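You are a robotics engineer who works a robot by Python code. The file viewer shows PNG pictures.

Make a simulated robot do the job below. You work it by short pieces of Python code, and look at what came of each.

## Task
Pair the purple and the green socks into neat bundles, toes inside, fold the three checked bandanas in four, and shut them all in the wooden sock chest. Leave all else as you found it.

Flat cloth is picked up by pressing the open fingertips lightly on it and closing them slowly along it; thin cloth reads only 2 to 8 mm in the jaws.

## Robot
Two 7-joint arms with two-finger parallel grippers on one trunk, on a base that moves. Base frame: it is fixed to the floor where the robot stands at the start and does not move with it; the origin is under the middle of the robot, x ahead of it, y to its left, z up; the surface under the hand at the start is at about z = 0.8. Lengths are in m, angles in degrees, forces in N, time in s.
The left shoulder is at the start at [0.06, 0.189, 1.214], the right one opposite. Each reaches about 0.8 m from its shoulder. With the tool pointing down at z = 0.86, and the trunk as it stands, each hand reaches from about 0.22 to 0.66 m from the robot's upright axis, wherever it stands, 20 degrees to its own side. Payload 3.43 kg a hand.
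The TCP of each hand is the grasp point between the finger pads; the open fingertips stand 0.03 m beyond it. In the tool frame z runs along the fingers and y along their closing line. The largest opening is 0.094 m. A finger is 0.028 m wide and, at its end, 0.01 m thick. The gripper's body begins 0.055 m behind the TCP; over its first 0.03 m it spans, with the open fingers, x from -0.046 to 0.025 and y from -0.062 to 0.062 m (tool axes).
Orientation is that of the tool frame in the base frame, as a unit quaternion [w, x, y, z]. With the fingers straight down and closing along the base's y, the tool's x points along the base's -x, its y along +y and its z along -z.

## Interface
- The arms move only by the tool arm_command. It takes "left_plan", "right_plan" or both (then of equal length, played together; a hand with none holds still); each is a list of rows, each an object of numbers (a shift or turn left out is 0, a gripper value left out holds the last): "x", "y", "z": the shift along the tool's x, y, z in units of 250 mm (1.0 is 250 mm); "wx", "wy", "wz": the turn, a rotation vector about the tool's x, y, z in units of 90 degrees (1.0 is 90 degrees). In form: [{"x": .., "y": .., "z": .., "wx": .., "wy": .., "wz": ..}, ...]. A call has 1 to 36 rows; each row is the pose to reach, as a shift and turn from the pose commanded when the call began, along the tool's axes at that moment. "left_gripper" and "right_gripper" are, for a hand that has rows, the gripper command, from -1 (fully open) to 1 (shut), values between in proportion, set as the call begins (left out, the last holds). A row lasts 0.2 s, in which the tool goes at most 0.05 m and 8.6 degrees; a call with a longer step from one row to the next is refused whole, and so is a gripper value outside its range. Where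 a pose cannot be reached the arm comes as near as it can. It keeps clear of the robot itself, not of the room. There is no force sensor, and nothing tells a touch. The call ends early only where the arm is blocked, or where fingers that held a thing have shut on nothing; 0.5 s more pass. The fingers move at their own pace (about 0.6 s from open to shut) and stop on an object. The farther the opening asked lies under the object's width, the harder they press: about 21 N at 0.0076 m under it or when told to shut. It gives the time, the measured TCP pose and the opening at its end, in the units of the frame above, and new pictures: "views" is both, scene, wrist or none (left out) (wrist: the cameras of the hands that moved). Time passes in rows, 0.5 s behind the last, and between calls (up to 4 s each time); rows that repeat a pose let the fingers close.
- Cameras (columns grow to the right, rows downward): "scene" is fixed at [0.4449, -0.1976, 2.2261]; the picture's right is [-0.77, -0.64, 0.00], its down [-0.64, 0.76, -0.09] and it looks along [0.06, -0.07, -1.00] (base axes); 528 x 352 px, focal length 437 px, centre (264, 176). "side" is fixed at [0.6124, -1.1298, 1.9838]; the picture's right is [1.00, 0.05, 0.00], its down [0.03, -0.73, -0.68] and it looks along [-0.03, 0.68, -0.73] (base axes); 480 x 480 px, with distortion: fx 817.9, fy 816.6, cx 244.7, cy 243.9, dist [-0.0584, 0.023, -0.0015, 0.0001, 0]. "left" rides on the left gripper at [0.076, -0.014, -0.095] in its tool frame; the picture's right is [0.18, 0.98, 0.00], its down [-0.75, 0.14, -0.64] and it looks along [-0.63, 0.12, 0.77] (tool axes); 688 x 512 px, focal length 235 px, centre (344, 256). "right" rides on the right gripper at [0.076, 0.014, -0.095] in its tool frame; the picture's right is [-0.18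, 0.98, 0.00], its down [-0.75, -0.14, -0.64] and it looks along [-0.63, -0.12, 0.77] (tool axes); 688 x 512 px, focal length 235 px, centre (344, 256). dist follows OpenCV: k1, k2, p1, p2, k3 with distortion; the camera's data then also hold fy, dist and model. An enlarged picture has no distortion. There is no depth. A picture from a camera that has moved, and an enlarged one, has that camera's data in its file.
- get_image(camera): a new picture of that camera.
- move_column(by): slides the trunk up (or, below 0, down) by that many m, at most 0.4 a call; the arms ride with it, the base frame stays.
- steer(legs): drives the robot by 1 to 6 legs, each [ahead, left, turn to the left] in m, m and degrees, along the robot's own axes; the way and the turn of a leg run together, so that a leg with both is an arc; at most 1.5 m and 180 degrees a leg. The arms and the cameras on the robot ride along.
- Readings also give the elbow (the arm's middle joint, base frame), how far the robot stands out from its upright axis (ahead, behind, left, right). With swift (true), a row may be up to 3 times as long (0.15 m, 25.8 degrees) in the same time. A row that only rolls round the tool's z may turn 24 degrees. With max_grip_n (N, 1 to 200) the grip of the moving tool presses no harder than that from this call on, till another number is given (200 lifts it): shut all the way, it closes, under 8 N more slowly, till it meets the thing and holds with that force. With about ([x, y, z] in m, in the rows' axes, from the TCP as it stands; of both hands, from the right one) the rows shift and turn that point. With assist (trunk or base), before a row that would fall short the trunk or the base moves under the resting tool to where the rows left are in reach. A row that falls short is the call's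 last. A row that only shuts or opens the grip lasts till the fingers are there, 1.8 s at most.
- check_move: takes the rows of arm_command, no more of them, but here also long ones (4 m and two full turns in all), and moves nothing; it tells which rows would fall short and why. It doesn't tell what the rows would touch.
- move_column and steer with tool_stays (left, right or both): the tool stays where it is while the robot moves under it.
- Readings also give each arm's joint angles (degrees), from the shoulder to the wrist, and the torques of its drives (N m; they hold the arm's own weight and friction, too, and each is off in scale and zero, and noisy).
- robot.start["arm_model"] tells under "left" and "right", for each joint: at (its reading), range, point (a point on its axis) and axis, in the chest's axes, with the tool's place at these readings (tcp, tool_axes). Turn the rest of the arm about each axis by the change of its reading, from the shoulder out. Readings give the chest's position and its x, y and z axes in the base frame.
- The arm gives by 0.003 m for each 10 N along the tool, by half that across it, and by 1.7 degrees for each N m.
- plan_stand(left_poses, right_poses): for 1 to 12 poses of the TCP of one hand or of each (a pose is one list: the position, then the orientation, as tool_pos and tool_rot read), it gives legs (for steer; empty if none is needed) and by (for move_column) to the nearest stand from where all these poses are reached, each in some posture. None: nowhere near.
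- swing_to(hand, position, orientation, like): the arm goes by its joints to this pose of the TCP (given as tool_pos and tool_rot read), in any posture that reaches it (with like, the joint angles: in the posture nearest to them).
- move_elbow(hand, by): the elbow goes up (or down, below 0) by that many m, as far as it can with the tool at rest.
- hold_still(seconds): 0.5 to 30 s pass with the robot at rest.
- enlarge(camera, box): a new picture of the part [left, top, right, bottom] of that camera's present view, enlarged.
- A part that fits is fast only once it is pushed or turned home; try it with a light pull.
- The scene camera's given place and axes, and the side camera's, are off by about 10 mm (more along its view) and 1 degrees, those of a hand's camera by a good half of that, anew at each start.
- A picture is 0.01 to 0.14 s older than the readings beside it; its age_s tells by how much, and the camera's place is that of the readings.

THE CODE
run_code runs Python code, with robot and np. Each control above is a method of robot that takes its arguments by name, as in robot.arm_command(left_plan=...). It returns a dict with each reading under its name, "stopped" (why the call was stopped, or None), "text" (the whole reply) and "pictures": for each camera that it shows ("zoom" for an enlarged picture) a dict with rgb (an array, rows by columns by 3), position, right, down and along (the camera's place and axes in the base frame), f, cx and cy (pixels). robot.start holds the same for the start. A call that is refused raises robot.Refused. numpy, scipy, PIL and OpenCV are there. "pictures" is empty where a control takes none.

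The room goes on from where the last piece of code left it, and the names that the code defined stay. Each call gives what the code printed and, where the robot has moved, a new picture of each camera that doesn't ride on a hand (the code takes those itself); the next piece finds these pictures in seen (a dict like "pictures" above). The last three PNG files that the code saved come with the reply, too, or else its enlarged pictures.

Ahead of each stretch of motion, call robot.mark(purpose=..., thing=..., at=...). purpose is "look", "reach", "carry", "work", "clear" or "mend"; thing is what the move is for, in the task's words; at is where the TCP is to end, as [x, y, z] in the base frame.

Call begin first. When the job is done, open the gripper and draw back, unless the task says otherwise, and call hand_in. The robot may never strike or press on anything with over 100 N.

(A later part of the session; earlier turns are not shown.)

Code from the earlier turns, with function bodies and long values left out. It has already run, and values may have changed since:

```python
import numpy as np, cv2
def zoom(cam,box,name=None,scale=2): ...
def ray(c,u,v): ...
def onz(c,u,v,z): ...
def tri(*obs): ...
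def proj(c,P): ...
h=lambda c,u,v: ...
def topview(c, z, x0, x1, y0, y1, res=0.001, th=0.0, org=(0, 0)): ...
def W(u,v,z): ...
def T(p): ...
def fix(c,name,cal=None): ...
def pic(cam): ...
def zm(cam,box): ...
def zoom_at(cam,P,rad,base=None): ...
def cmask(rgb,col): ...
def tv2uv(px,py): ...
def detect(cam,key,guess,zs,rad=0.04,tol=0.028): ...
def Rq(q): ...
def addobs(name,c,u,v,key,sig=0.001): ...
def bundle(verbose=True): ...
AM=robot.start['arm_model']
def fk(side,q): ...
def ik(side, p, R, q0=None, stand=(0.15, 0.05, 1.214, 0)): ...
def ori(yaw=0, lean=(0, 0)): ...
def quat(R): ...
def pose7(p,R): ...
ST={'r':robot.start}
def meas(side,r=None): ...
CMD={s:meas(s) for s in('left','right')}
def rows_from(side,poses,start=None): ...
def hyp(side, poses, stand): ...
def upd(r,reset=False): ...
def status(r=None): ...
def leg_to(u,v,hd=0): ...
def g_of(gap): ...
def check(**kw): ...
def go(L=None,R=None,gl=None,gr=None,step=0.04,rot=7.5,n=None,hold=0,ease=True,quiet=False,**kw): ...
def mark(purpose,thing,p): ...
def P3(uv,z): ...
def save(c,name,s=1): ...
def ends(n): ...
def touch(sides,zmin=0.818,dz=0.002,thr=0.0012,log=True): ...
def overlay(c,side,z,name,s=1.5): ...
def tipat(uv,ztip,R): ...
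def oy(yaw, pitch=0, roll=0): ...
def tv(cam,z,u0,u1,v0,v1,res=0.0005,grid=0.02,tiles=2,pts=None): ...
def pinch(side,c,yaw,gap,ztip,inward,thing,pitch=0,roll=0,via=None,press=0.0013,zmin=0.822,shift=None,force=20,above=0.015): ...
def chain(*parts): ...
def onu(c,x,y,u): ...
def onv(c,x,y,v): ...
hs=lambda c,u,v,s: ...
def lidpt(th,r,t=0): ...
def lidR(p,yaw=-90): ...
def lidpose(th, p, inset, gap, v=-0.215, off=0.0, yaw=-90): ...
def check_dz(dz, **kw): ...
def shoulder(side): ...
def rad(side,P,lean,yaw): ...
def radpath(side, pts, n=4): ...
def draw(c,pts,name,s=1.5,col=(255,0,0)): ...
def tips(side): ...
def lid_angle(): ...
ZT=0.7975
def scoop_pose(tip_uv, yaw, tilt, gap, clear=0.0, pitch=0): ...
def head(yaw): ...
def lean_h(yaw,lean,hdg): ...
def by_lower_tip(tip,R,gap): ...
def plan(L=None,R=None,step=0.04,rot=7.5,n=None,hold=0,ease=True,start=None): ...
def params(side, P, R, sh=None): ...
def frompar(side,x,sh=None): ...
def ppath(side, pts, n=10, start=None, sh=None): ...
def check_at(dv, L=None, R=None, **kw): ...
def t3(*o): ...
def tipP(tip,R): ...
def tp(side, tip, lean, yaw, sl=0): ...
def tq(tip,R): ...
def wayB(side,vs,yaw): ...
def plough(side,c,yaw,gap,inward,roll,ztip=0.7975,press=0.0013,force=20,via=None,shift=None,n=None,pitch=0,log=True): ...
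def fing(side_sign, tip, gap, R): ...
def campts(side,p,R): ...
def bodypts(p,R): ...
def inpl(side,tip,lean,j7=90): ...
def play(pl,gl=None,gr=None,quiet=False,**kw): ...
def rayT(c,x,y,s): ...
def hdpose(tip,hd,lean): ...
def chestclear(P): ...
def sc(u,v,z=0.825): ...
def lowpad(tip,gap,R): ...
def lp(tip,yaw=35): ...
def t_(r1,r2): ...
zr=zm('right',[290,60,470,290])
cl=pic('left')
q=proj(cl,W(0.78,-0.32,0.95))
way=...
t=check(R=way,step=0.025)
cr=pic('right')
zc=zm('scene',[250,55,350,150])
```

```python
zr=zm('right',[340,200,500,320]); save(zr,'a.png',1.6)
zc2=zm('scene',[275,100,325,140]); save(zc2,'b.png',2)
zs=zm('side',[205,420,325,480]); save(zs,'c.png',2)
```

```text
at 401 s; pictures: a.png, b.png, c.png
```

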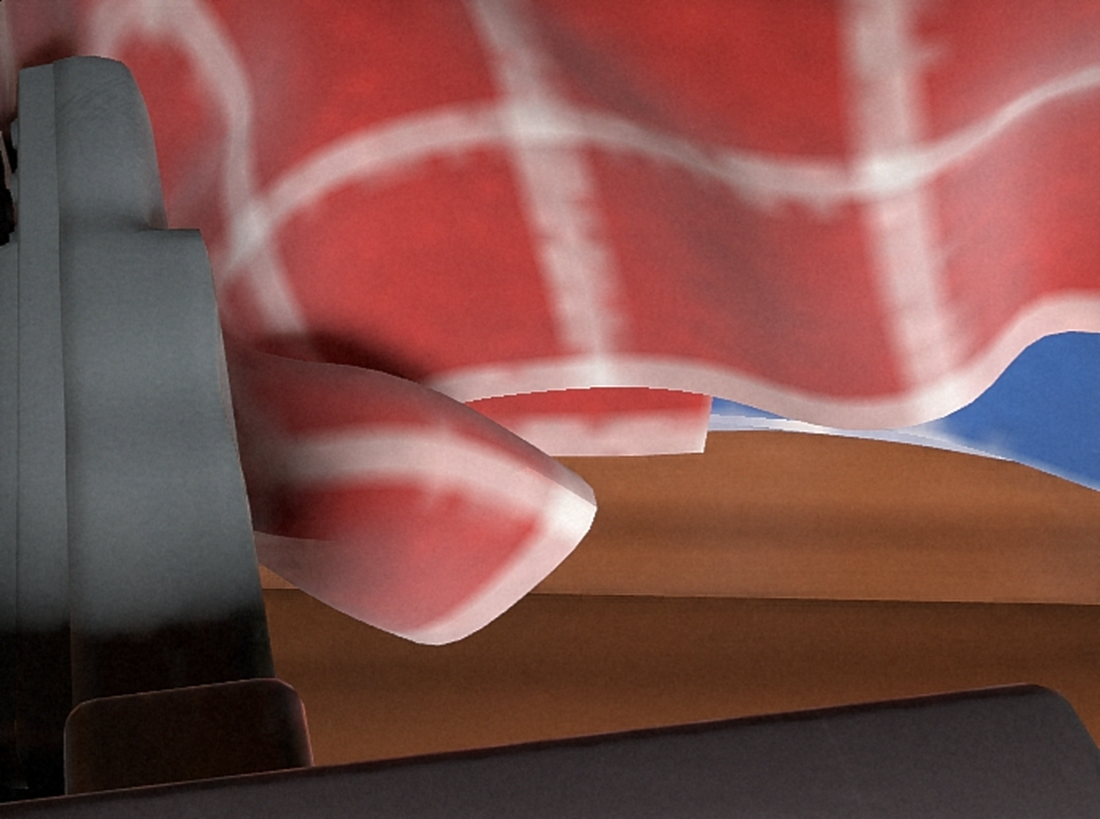

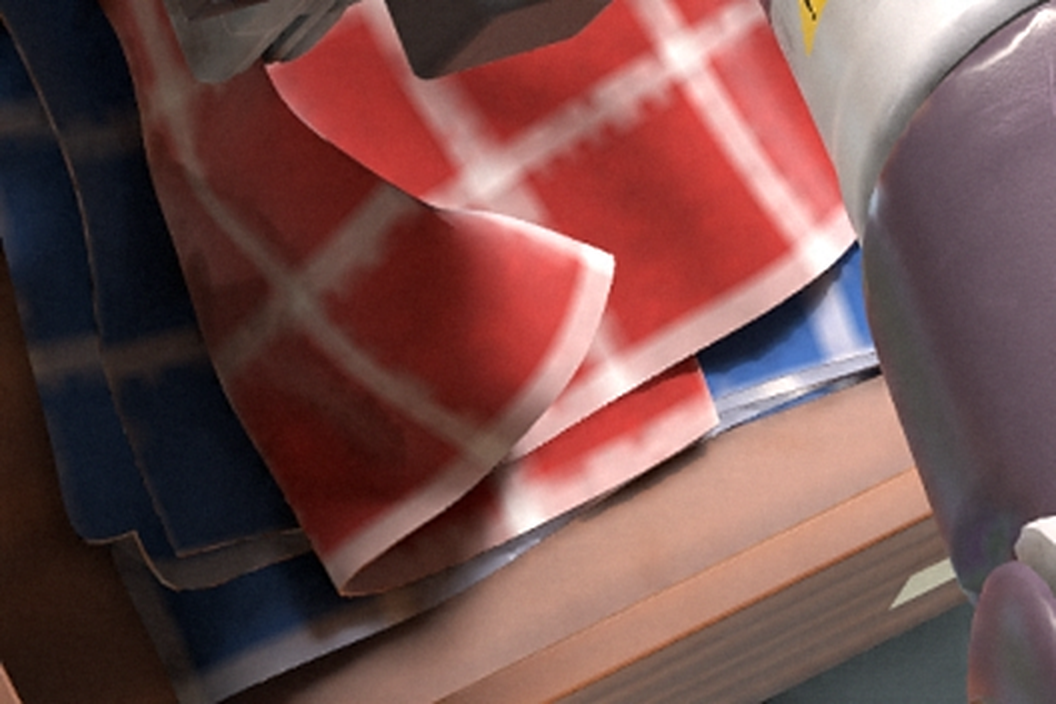

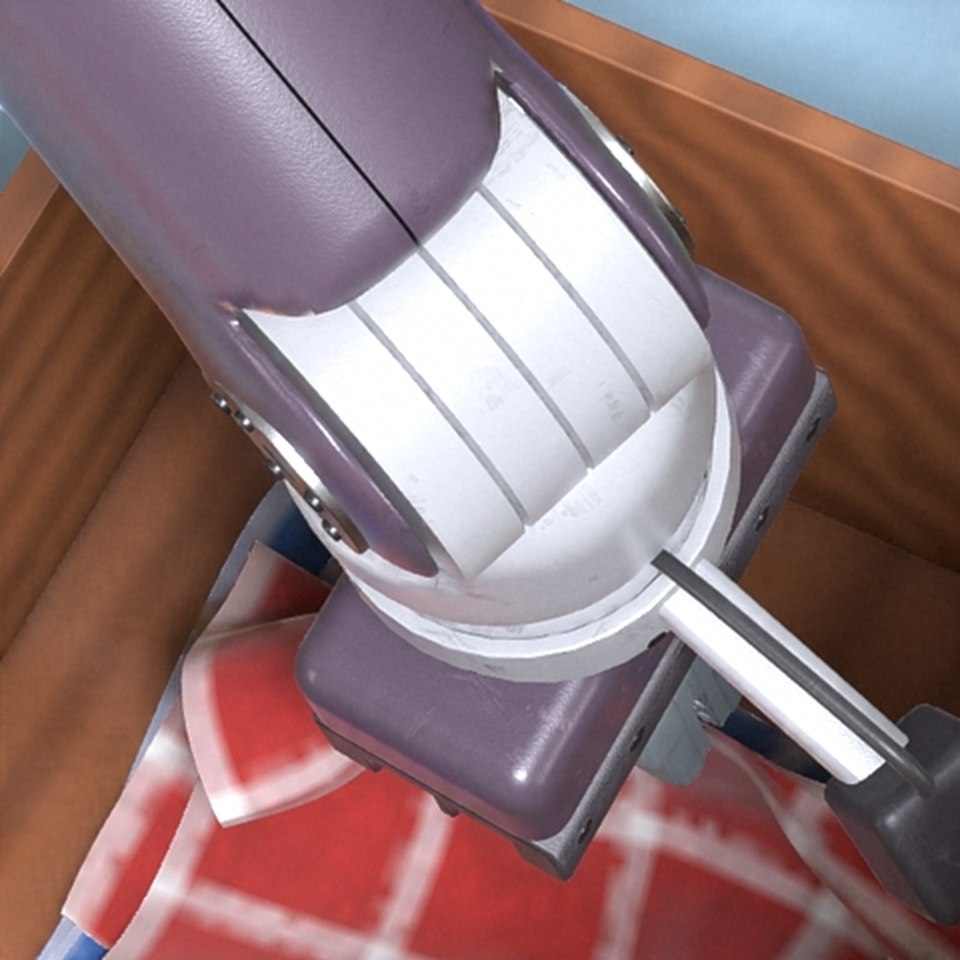

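```python
def fingpts(p,R,gap):
    return np.array([p+R@[a,s*(gap/2+w),c] for a in(-0.014,0.014) for s in(-1,1) for w,c in((0.01,0.03),(0.012,0.015),(0.018,0.0),(0.022,-0.03),(0.03,-0.055))])
def wallclear(P):
    # distance to the chest's walls (as solid slabs), for points inside or above
    out=[]
    for lo,hi in [((0.658,-0.126,0.79),(0.912,-0.117,0.935)),((0.658,-0.547,0.79),(0.666,-0.117,0.935)),((0.902,-0.547,0.79),(0.912,-0.117,0.935)),((0.658,-0.547,0.79),(0.912,-0.539,0.935))]:
        out.append(np.linalg.norm(np.maximum(0,np.maximum(np.array(lo)-P,P-np.array(hi))),axis=1).min())
    return round(min(out),3)
way=[tq((0.795,-0.18,0.882),oy(168,0,-17)),tq((0.796,-0.153,0.876),oy(160,0,-17))]
t=check(R=way,step=0.025)
for p_,R_ in way: print(wallclear(campts('right',p_,R_)),wallclear(bodypts(p_,R_)),wallclear(fingpts(p_,R_,0.002)))
assert 'short' not in t
mark('mend','red bandana',way[-1][0])
go(R=way,step=0.02)
cr=pic('right'); save(cr,'a.png',1.5)
zc=zm('scene',[245,60,345,155]); save(zc,'c.png',2)
```

```text
3 rows: every row is in reach
0.052 0.048 0.041
0.053 0.041 0.012
left pos [0.7306 0.3024 0.8841] err mm [ 0.1  1.9 -0.8] deg [ 0.1 -0.   0.1] gap 0.0125 q [12.6, 75.3, 1.0, 64.4, -0.1, 44.1, 22.8]
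right pos [ 0.7942 -0.1618  0.9063] err mm [ 1.2 -0.5  1.6] deg [ 0.   0.1 -0.2] gap 0.002 q [3.7, 76.4, 0.5, 58.6, -155.2, -42.2, -2.0]
t 402.1 stand [0.1818 0.004 ] 0.0 chest z 1.2333 stopped None
at 402 s; pictures: scene, side, a.png, c.png
```

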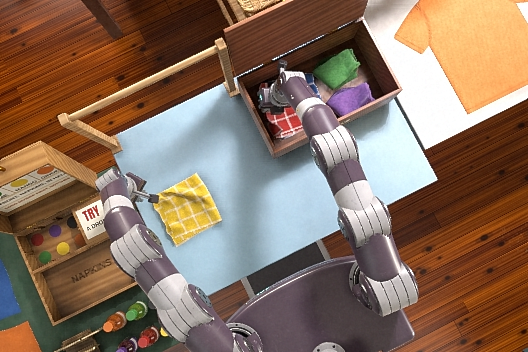

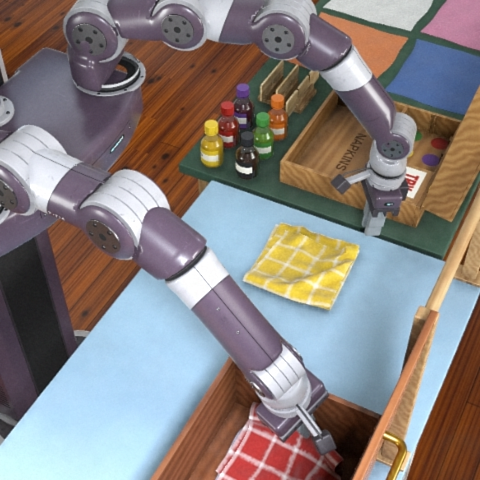

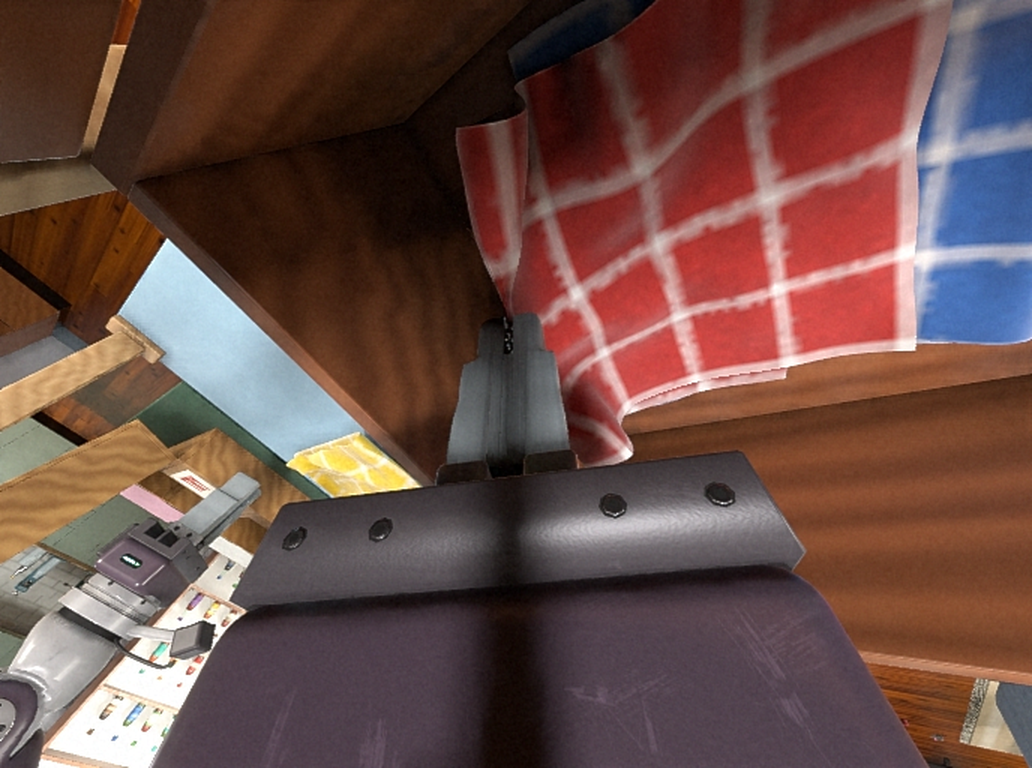

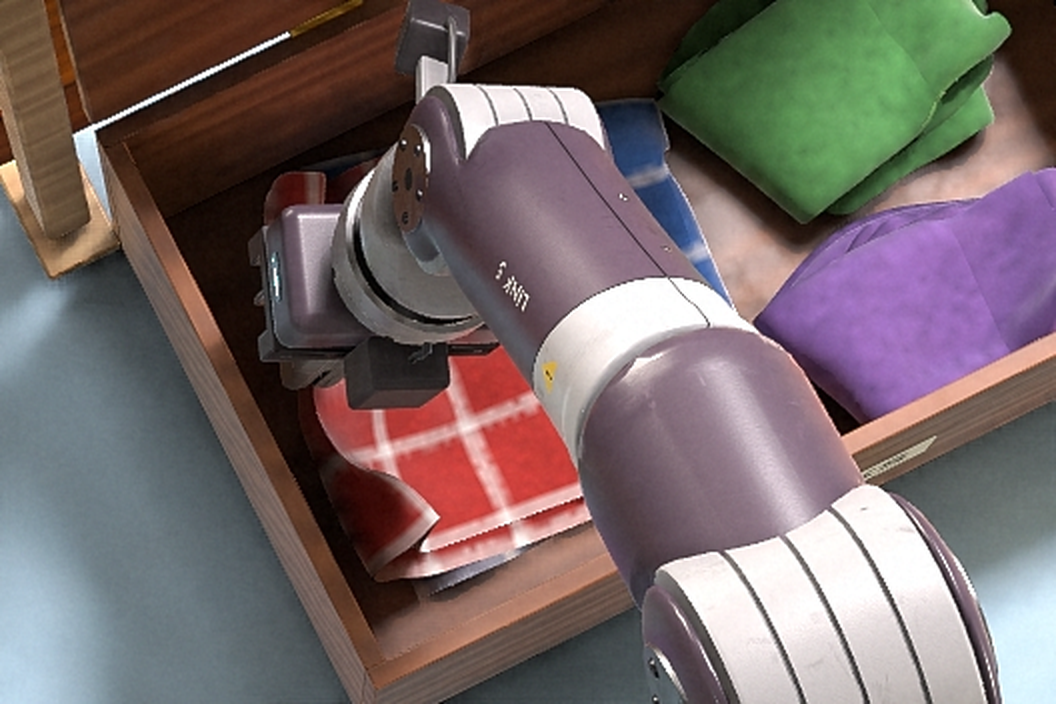

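```python
for tip,R_ in [((0.793,-0.156,0.84),oy(155,0,-20)),((0.793,-0.158,0.838),oy(160,0,-24)),((0.793,-0.156,0.838),oy(158,0,-28)),((0.793,-0.156,0.85),oy(152,0,-24))]:
    p_,R_=tq(tip,R_);s,e=ik('right',p_,R_,ST['r']['right_joint angles'],stand=(0.182,0.004,1.233,0))
    print(tip,s.round(0),wallclear(campts('right',p_,R_)),wallclear(bodypts(p_,R_)),wallclear(fingpts(p_,R_,0.002)),wallclear(fingpts(p_,R_,0.02)))
zs=zm('side',[205,400,345,480]); save(zs,'c.png',2)
```

```text
(0.793, -0.156, 0.84) [   5.   81.    1.   57. -148.  -38.   -5.] 0.034 0.009 0.015 0.007
(0.793, -0.158, 0.838) [   7.   83.    2.   53. -144.  -42.  -15.] 0.029 0.006 0.018 0.01
(0.793, -0.156, 0.838) [   8.   82.    3.   55. -136.  -41.  -20.] 0.033 0.007 0.016 0.008
(0.793, -0.156, 0.85) [   6.   78.    4.   60. -140.  -36.  -11.] 0.044 0.018 0.015 0.007
at 402 s; pictures: c.png
```

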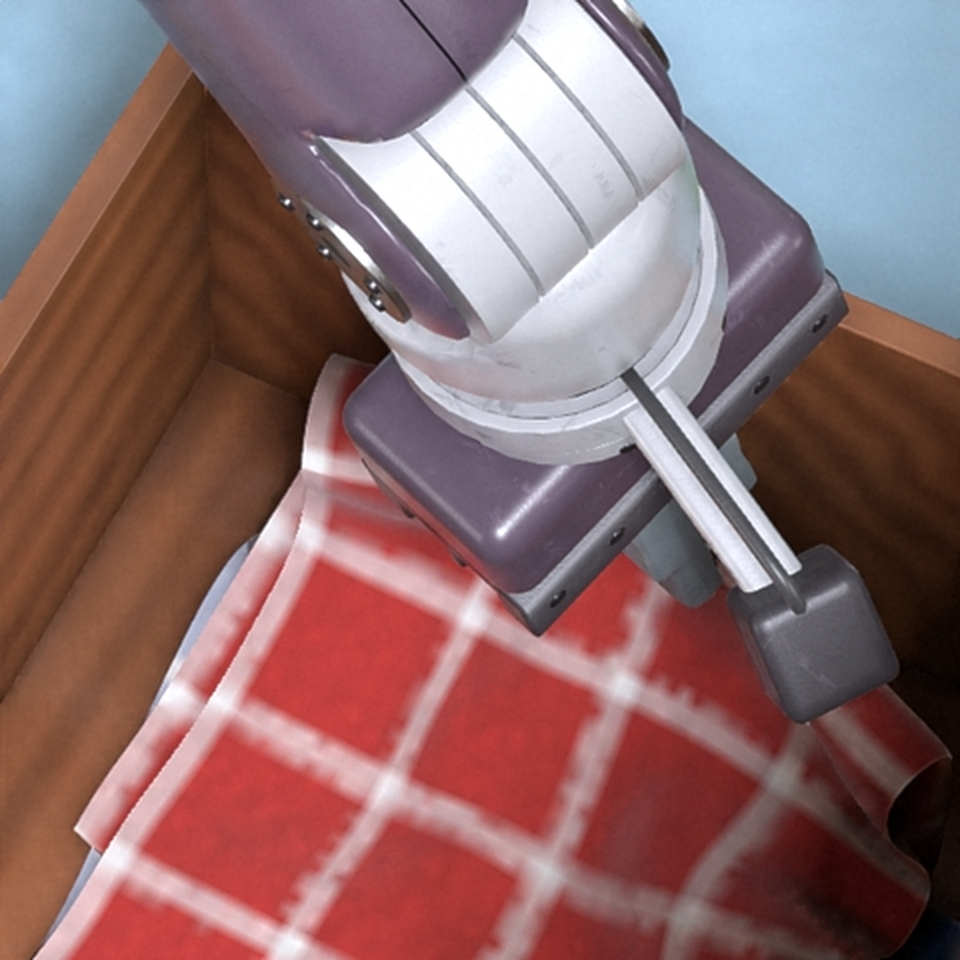

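```python
way=[tq((0.794,-0.156,0.840),oy(157,0,-20))]
t=check(R=way,step=0.02)
assert 'short' not in t
mark('mend','red bandana',way[-1][0])
go(R=way,step=0.018)
cr=pic('right'); save(cr,'a.png',1.5)
zc=zm('scene',[245,70,325,150]); save(zc,'b.png',2)
zs=zm('side',[205,400,345,480]); save(zs,'c.png',2)
```

```text
3 rows: every row is in reach
left pos [0.7305 0.3024 0.8842] err mm [-0.   1.8 -0.7] deg [ 0.1 -0.   0.1] gap 0.0125 q [12.6, 75.3, 1.0, 64.4, -0.1, 44.1, 22.8]
right pos [ 0.7912 -0.1666  0.8699] err mm [ 1.2 -1.2  1.7] deg [-0.1 -0.3  0.1] gap 0.002 q [5.2, 80.3, 2.3, 56.6, -148.5, -38.5, -7.0]
t 403.1 stand [0.1818 0.004 ] 0.0 chest z 1.2333 stopped None
at 403 s; pictures: scene, side, a.png, b.png, c.png
```

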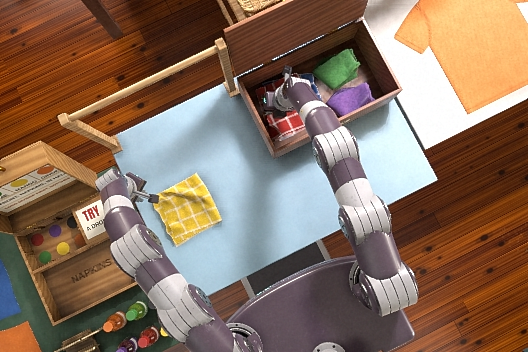

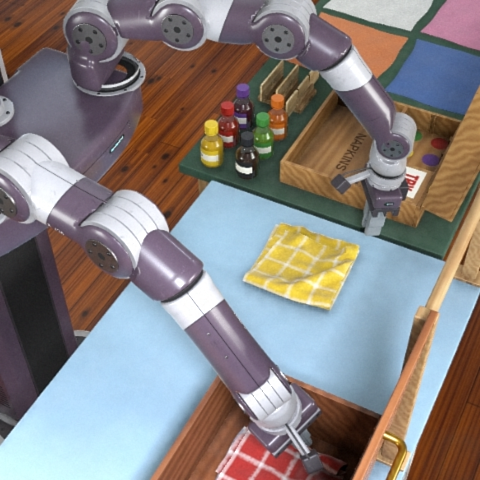

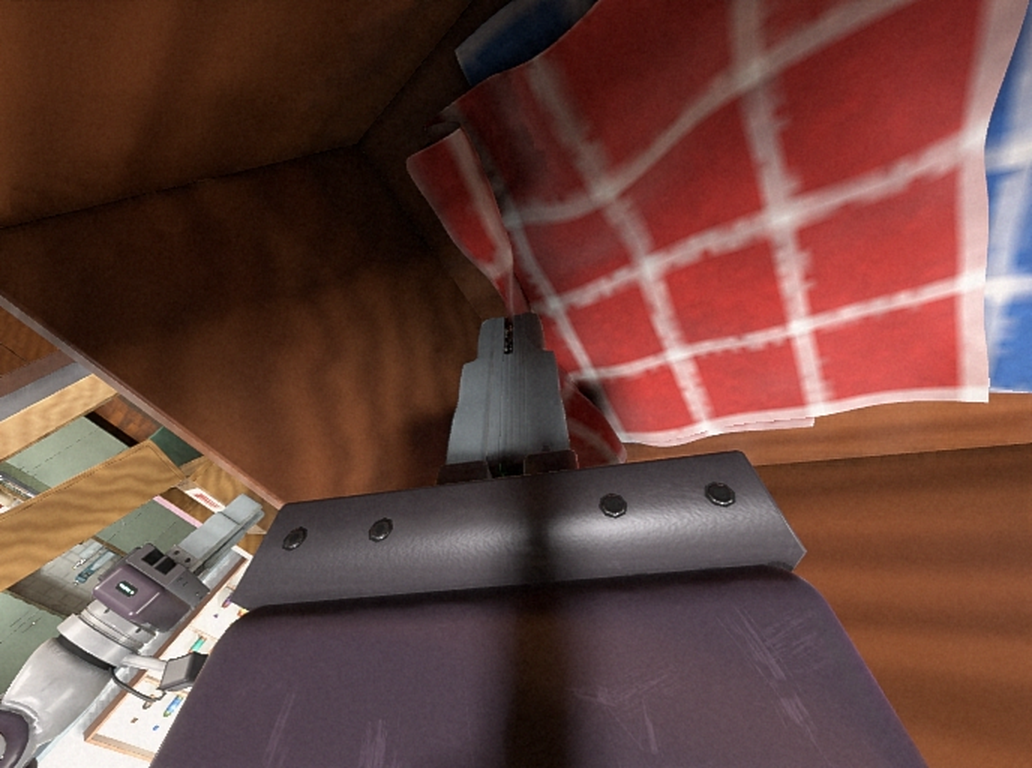

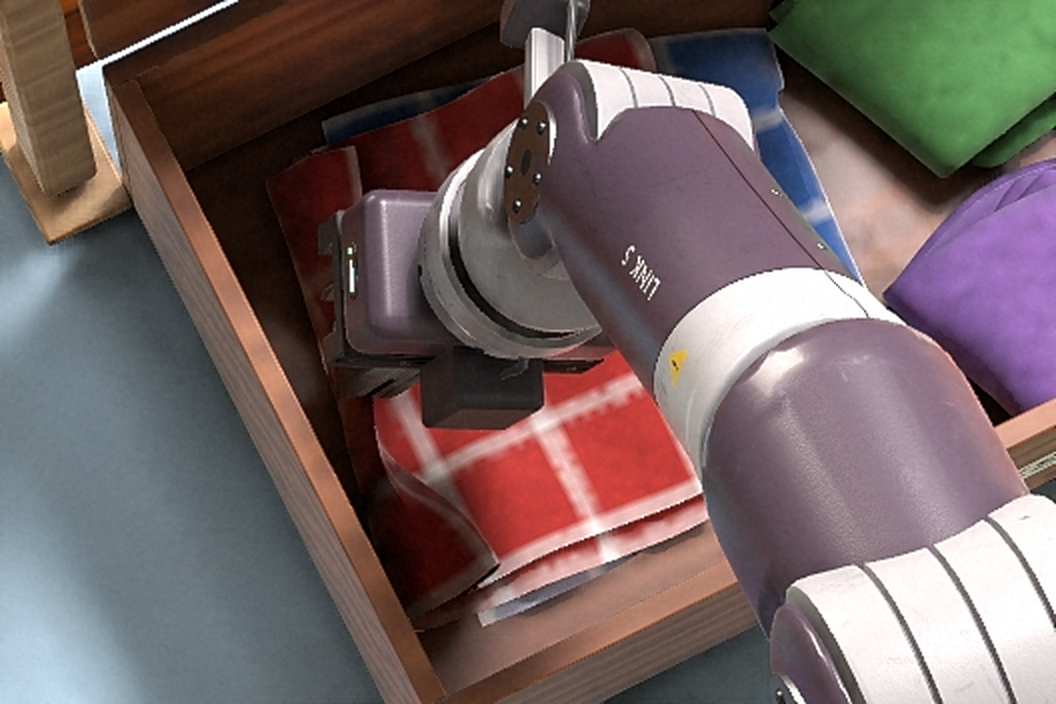

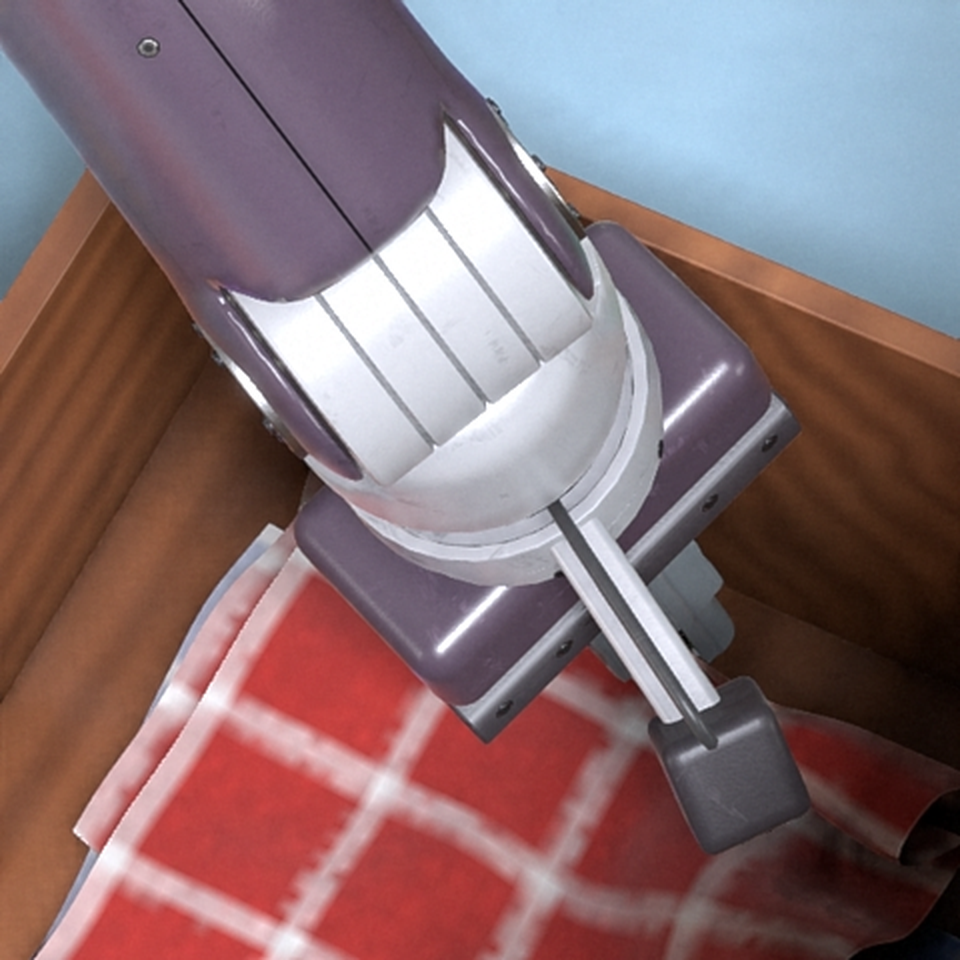

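```python
print(AM['right']['range'])
st=(0.182,0.004,1.233,0)
def scoop180(tip_uv,yaw,tilt,gap,clear,pitch=0): return scoop_pose(tip_uv,yaw,-tilt,gap,clear,pitch)
q=ST['r']['right_joint angles']
path=[tq((0.79,-0.172,0.885),oy(157,0,-20)),tq((0.775,-0.17,0.96),oy(162,0,-24)),tq((0.72,-0.10,0.985),oy(168,0,-28)),tq((0.66,-0.01,0.93),oy(176,0,-30)),scoop180((0.628,0.07),182,30,0.056,0.04),scoop180((0.633,0.112),182,30,0.056,0.0018),scoop180((0.632,0.137),182,30,0.012,0.0016)]
for p_,R_ in path:
    s,e=ik('right',p_,R_,q,stand=st);q=s;print(p_.round(3),s.round(0),round(e,4))
for tip,R_ in [((0.63,0.14,0.86),oy(182,0,-28)),((0.648,0.118,0.96),oy(182,0,-26)),((0.705,0.038,1.07),oy(180,0,-25)),((0.76,-0.085,1.125),oy(180,-5,-25)),((0.775,-0.25,1.125),oy(180,-8,-25))]:
    p_,R_=tq(tip,R_);s,e=ik('right',p_,R_,q,stand=st);q=s;print(tip,s.round(0),round(e,4),campts('right',p_,R_).max(0).round(3))
```

```text
[[-129.0, 129.0], [-18.0, 155.0], [-26.0, 95.0], [2.0, 147.0], [-164.0, 164.0], [-115.0, 55.0], [-172.0, 172.0]]
[ 0.786 -0.181  0.913] [   7.   74.    2.   62. -150.  -40.   -7.] 0.0
[ 0.771 -0.182  0.987] [   9.   63.    1.   72. -146.  -45.  -16.] 0.0
[ 0.717 -0.114  1.011] [   3.   49.    8.   87. -134.  -40.  -28.] 0.0
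[ 0.659 -0.025  0.956] [  -8.   50.   15.   92. -116.  -33.  -47.] 0.0
[0.628 0.079 0.882] [ -22.   62.   17.   82. -104.  -29.  -51.] 0.0
[0.633 0.121 0.844] [ -27.   70.   18.   69. -107.  -28.  -43.] 0.0
[0.632 0.127 0.832] [ -28.   72.   18.   66. -107.  -28.  -42.] 0.0
(0.63, 0.14, 0.86) [ -29.   63.   17.   75. -113.  -27.  -35.] 0.0 [0.737 0.094 1.   ]
(0.648, 0.118, 0.96) [ -26.   50.   13.   83. -131.  -32.  -18.] 0.0 [0.754 0.076 1.102]
(0.705, 0.038, 1.07) [ -15.   42.    8.   79. -147.  -49.   -7.] 0.0 [ 0.808 -0.006  1.213]
(0.76, -0.085, 1.125) [   0.   42.    5.   71. -151.  -60.  -15.] 0.0 [ 0.855 -0.129  1.276]
(0.775, -0.25, 1.125) [  18.   51.    1.   61. -152.  -71.  -30.] 0.0 [ 0.864 -0.294  1.281]
at 403 s; pictures: none, as the robot has not moved
```

```python
p0,R0=CMD['right']
way=[(p0-0.045*R0[:,2],R0),tq((0.775,-0.19,0.965),oy(162,0,-24))]
t=check(R=way); assert 'short' not in t
for p_,R_ in way: print(wallclear(bodypts(p_,R_)),wallclear(fingpts(p_,R_,0.016)))
mark('clear','red bandana',way[-1][0])
pl=plan(R=way,step=0.035)
pl['right']=[(p0,R0)]*2+pl['right']
play(pl,gr=0.016)
cr=pic('right'); save(cr,'a.png',1.5)
zc=zm('scene',[245,70,335,150]); save(zc,'b.png',2)
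zs=zm('side',[205,390,355,480]); save(zs,'c.png',2)
```

```text
4 rows: every row is in reach
0.046 0.023
0.09 0.058
left pos [0.7306 0.3023 0.8841] err mm [ 0.   1.8 -0.8] deg [ 0.1 -0.   0.1] gap 0.0125 q [12.6, 75.4, 0.9, 64.3, -0.1, 44.2, 22.8]
right pos [ 0.7721 -0.203   0.9938] err mm [ 0.9 -1.4  1.4] deg [ 0.  -0.3 -0.1] gap 0.0159 q [11.1, 60.2, 4.0, 71.1, -146.1, -46.6, -17.3]
t 405.3 stand [0.1818 0.004 ] 0.0 chest z 1.2333 stopped None
at 405 s; pictures: scene, side, a.png, b.png, c.png
```

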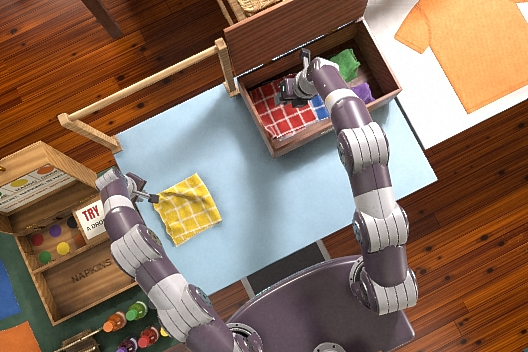

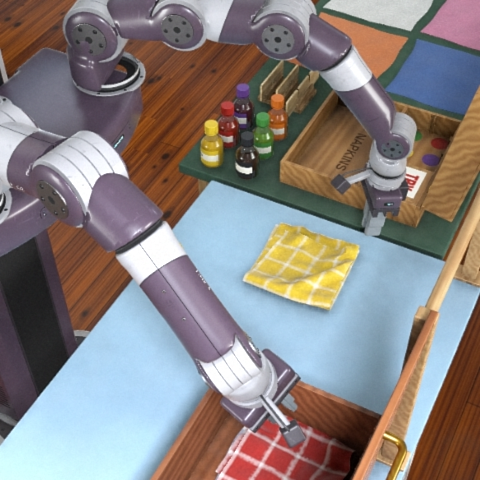

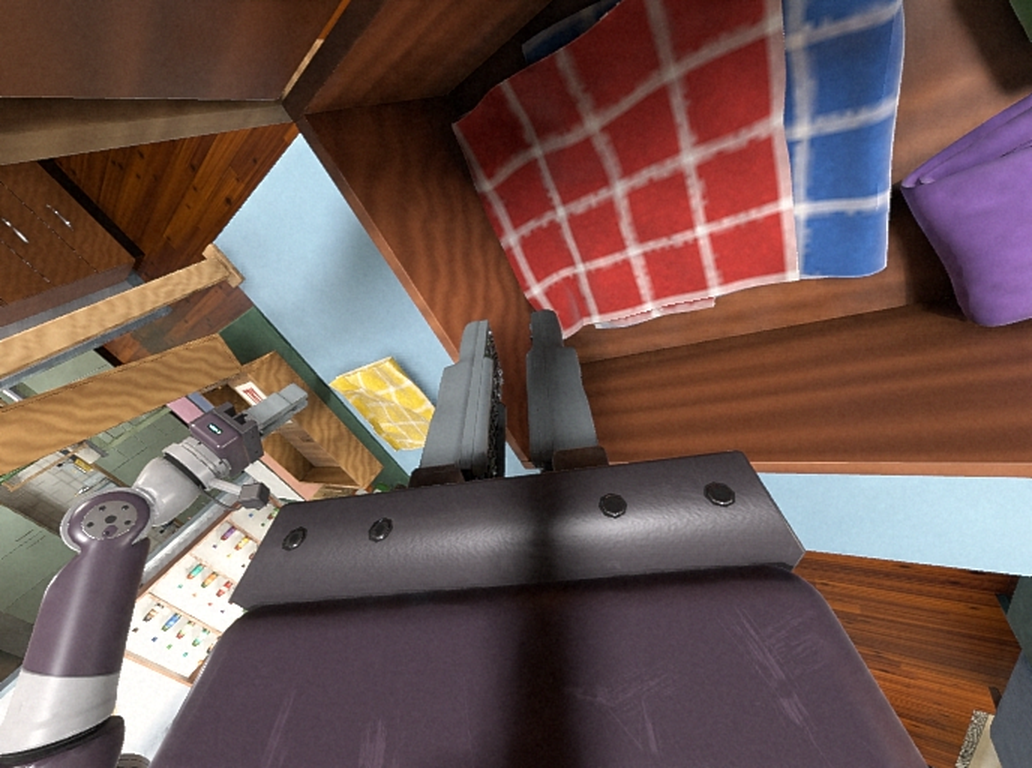

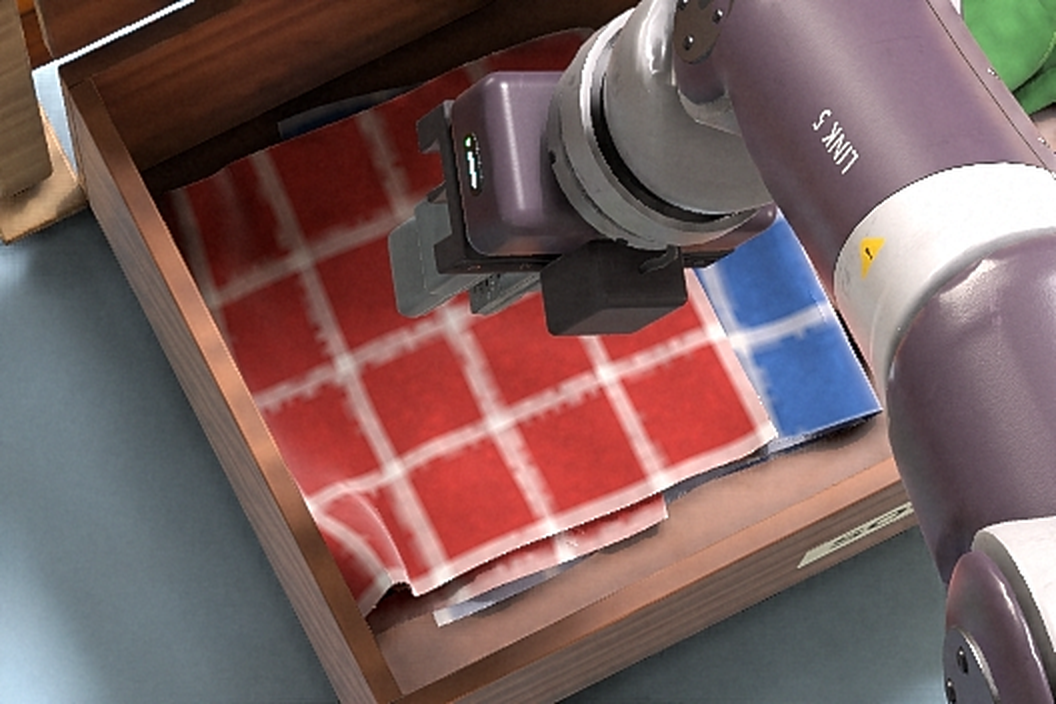

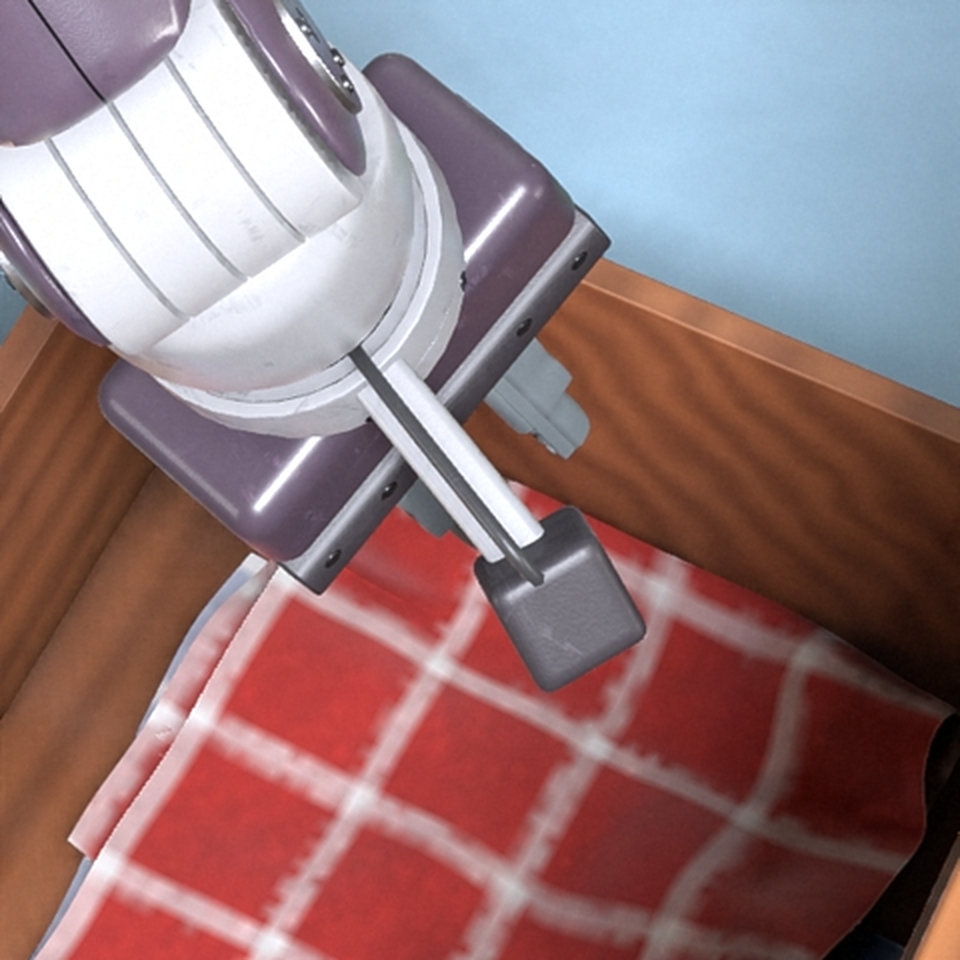

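```python
im=tv('scene',0.808,0.50,0.78,0.06,0.34,res=0.0004); save(im,'a.png',1.3)
im=tv('side',0.808,0.50,0.78,0.06,0.34,res=0.0004); save(im,'b.png',1.3)
```

```text
at 405 s; pictures: a.png, b.png
```

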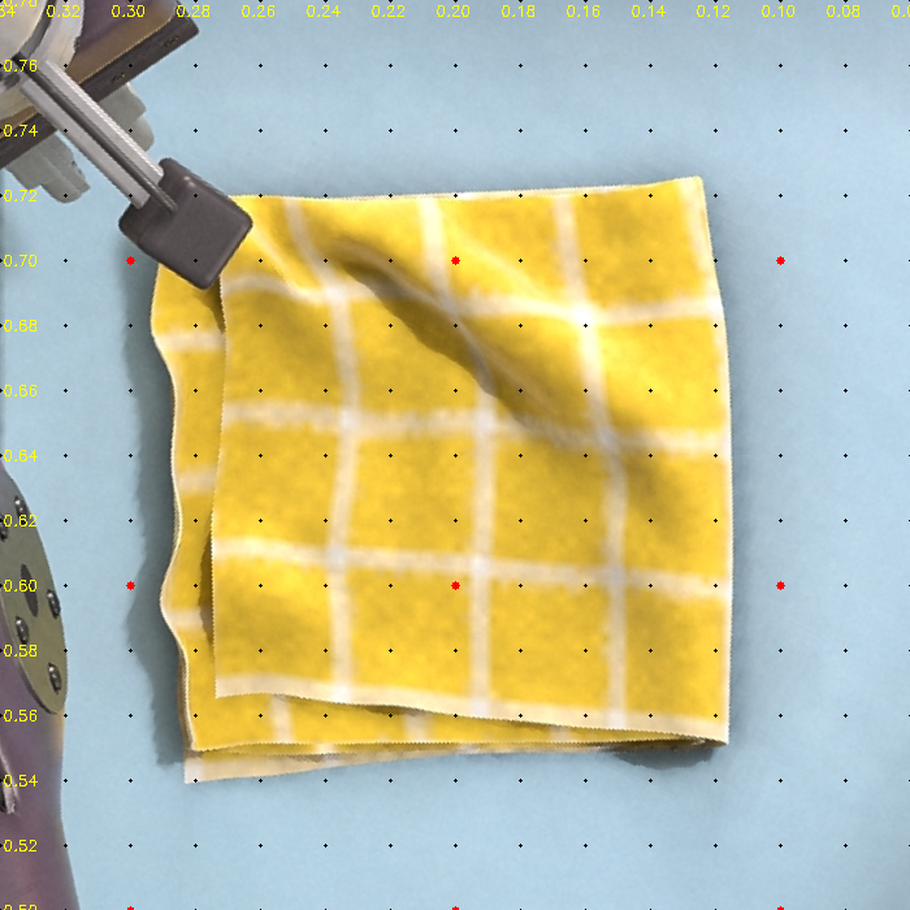

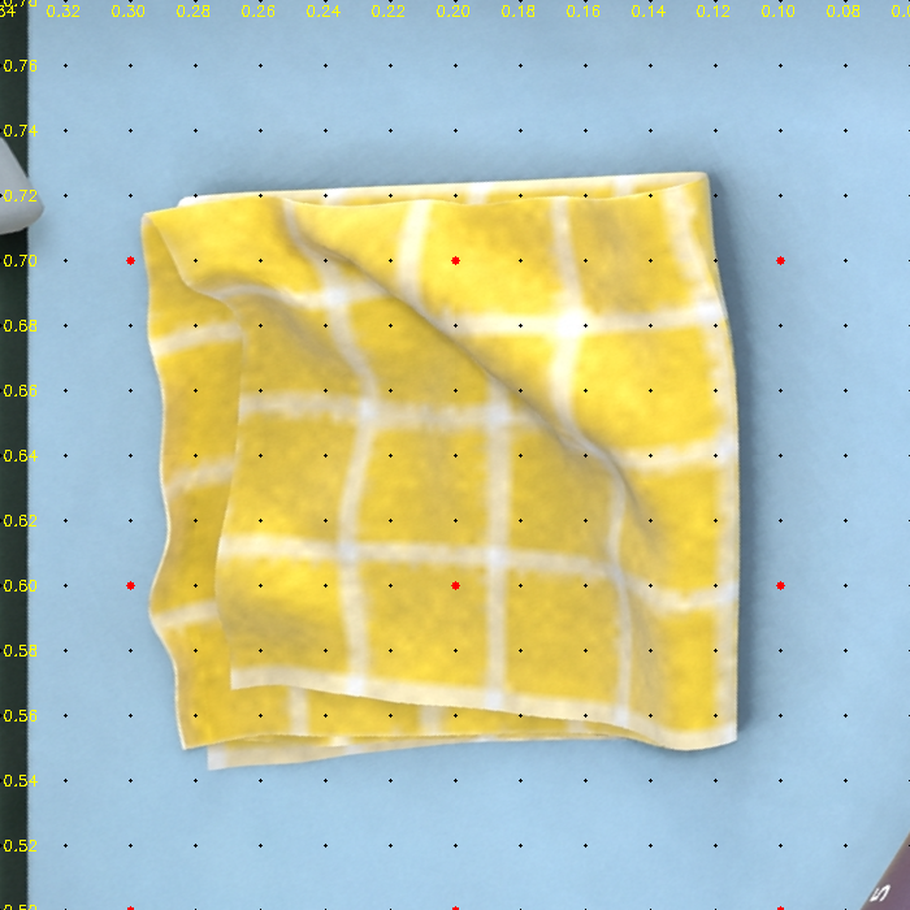

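```python
print(ZT)
p1,R1=scoop180((0.635,0.108),182,30,0.056,0.008)
way=[tq((0.735,-0.115,0.985),oy(168,0,-27)),tq((0.665,0.0,0.925),oy(177,0,-30)),(p1+[0.002,-0.035,0.04],R1),(p1,R1)]
t=check(R=way)
pl=plan(R=way)
for p_,R_ in pl['right']: print(p_.round(3),chestclear(bodypts(p_,R_)).round(3),chestclear(fingpts(p_,R_,0.056)).round(3),chestclear(campts('right',p_,R_)).round(3),campts('right',p_,R_).max(0).round(3))
print(ST['r']['left_elbow'] if 'left_elbow' in ST['r'] else [k for k in ST['r']])
```

```text
0.7975
12 rows: every row is in reach
[ 0.766 -0.191  0.998] 0.087 0.02 0.127 [ 0.855 -0.241  1.114]
[ 0.75  -0.161  1.008] 0.096 0.029 0.136 [ 0.842 -0.21   1.123]
[ 0.732 -0.128  1.012] 0.098 0.033 0.138 [ 0.826 -0.176  1.126]
[ 0.713 -0.098  1.005] 0.089 0.025 0.13 [ 0.809 -0.144  1.118]
[ 0.693 -0.068  0.988] 0.071 0.028 0.112 [ 0.791 -0.112  1.1  ]
[ 0.675 -0.038  0.966] 0.049 0.038 0.089 [ 0.775 -0.081  1.078]
[ 0.661 -0.008  0.947] 0.039 0.043 0.076 [ 0.763 -0.049  1.058]
[0.65  0.025 0.928] 0.061 0.065 0.085 [ 0.752 -0.014  1.04 ]
[0.641 0.058 0.908] 0.076 0.097 0.106 [0.745 0.021 1.02 ]
[0.636 0.087 0.885] 0.097 0.127 0.122 [0.742 0.053 0.997]
[0.635 0.11  0.86 ] 0.119 0.15 0.138 [0.741 0.076 0.971]
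[0.635 0.117 0.85 ] 0.126 0.157 0.145 [0.741 0.083 0.961]
[0.611, 0.0122, 1.277]
at 405 s; pictures: scene, side
```

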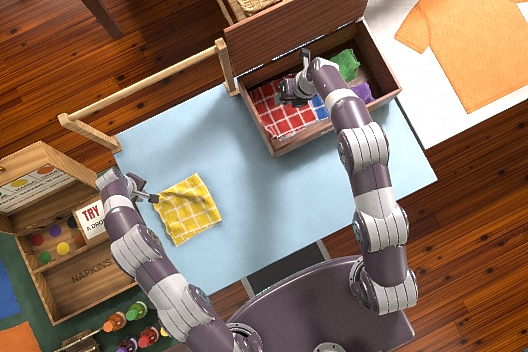

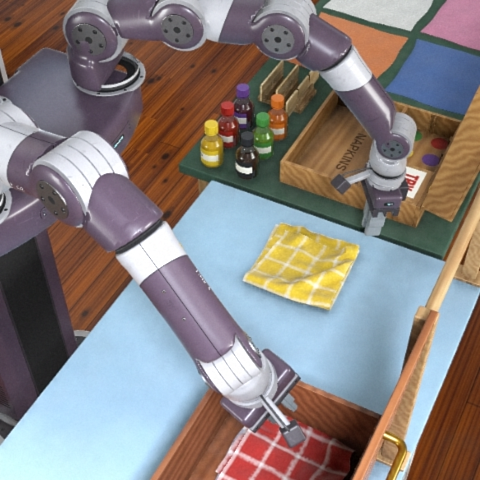

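```python
p1,R1=scoop180((0.635,0.109),182,30,0.056,0.004)
way=[tq((0.735,-0.115,0.992),oy(168,0,-27)),tq((0.665,0.0,0.93),oy(177,0,-30)),(p1+[0.002,-0.035,0.04],R1),(p1,R1)]
mark('reach','yellow bandana',p1)
go(R=way,gr=0.056)
print(np.array(tips('right')).round(4), ST['r']['right_joint torques'])
cr=pic('right'); save(cr,'a.png',1.5)
q=proj(pic('side'),W(0.635,0.115,0.80)); print(q)
zs=zm('side',[q[0]-40,q[1]-40,q[0]+40,q[1]+40]); save(zs,'b.png',2)
```

```text
left pos [0.7303 0.3029 0.8839] err mm [-0.3  2.4 -1. ] deg [0.1 0.1 0.1] gap 0.0125 q [12.6, 74.5, 3.9, 62.0, -0.1, 44.4, 22.9]
right pos [0.6361 0.1177 0.8469] err mm [ 1.4 -0.6  1.2] deg [-0.1 -0.2 -0.1] gap 0.0559 q [-26.6, 71.7, 13.1, 74.2, -104.0, -27.8, -46.6]
t 408.8 stand [0.1818 0.004 ] 0.0 chest z 1.2357 stopped None
[[0.6208 0.1564 0.8348]
 [0.6226 0.108  0.8069]
 [0.6488 0.1573 0.8349]
 [0.6505 0.1089 0.807 ]] [0.74, -16.64, -9.67, -2.8, 0.06, -0.52, -0.06]
[282.3569 298.199 ]
at 409 s; pictures: scene, side, a.png, b.png
```

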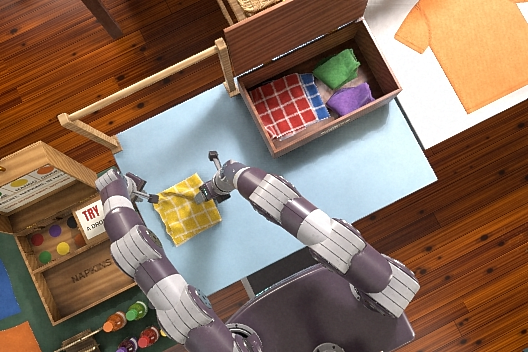

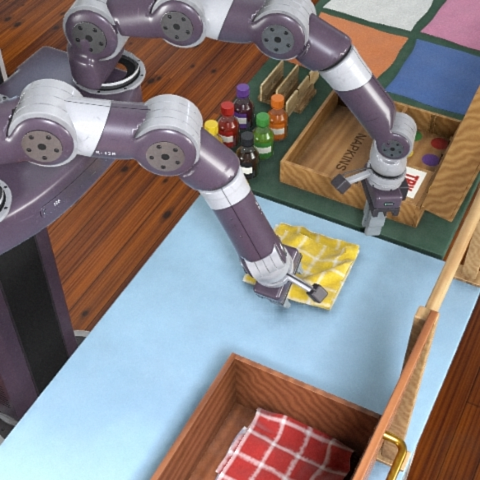

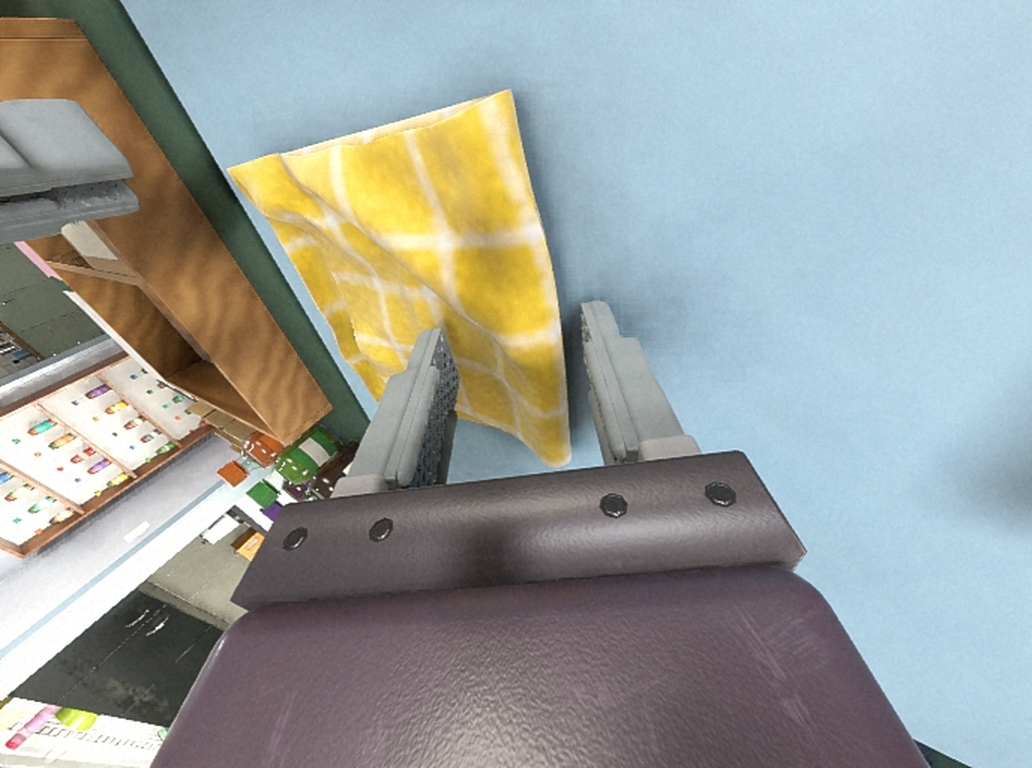

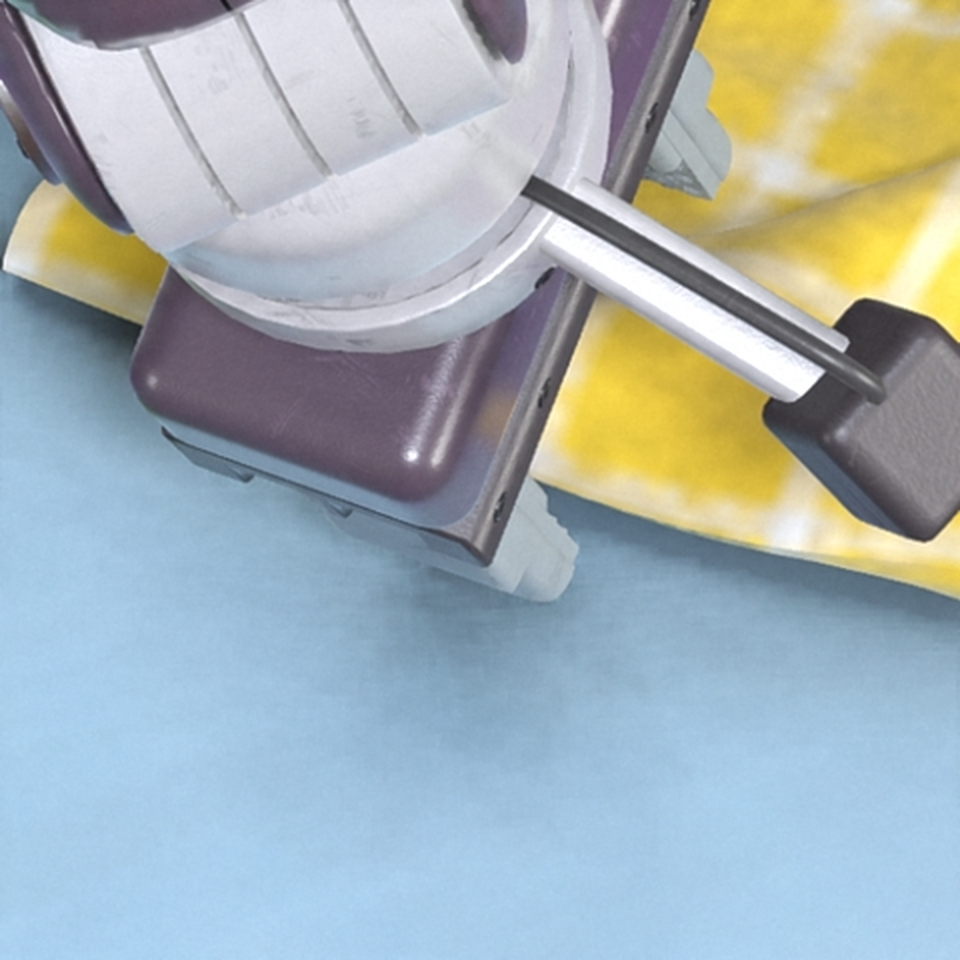

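```python
p,R=CMD['right']
mark('reach','yellow bandana',p-[0,0,0.004])
for dz in (0.003,0.0015,0.0015,0.0015,0.0015):
    p,R=CMD['right'];r=go(R=[(p-[0,0,dz],R)],n=1,quiet=True)
    pm,Rm=meas('right');e=pm-CMD['right'][0]
    low=(pm+Rm@[0,0.028+0.0085,0.03])[2]-ZT
    print('cmd',CMD['right'][0][2].round(4),'err',(e*1000).round(1),'low over table',round(low*1000,1),r['right_joint torques'])
    if e[2]>0.0022 or r['right_joint torques'][1]>-14.0 or r['stopped']: break
```

```text
cmd 0.8427 err [ 2.1 -0.9  1. ] low over table 2.0 [0.63, -17.43, -9.04, -2.82, 0.18, -0.39, -0.16]
cmd 0.8412 err [ 1.8 -1.1  2.1] low over table 1.6 [-0.4, -15.55, -8.91, -2.83, 0.14, -0.36, -0.15]
cmd 0.8397 err [ 1.7 -1.2  3.5] low over table 1.5 [0.07, -14.11, -7.94, -2.21, -0.02, -0.18, -0.1]
at 410 s; pictures: scene, side
```

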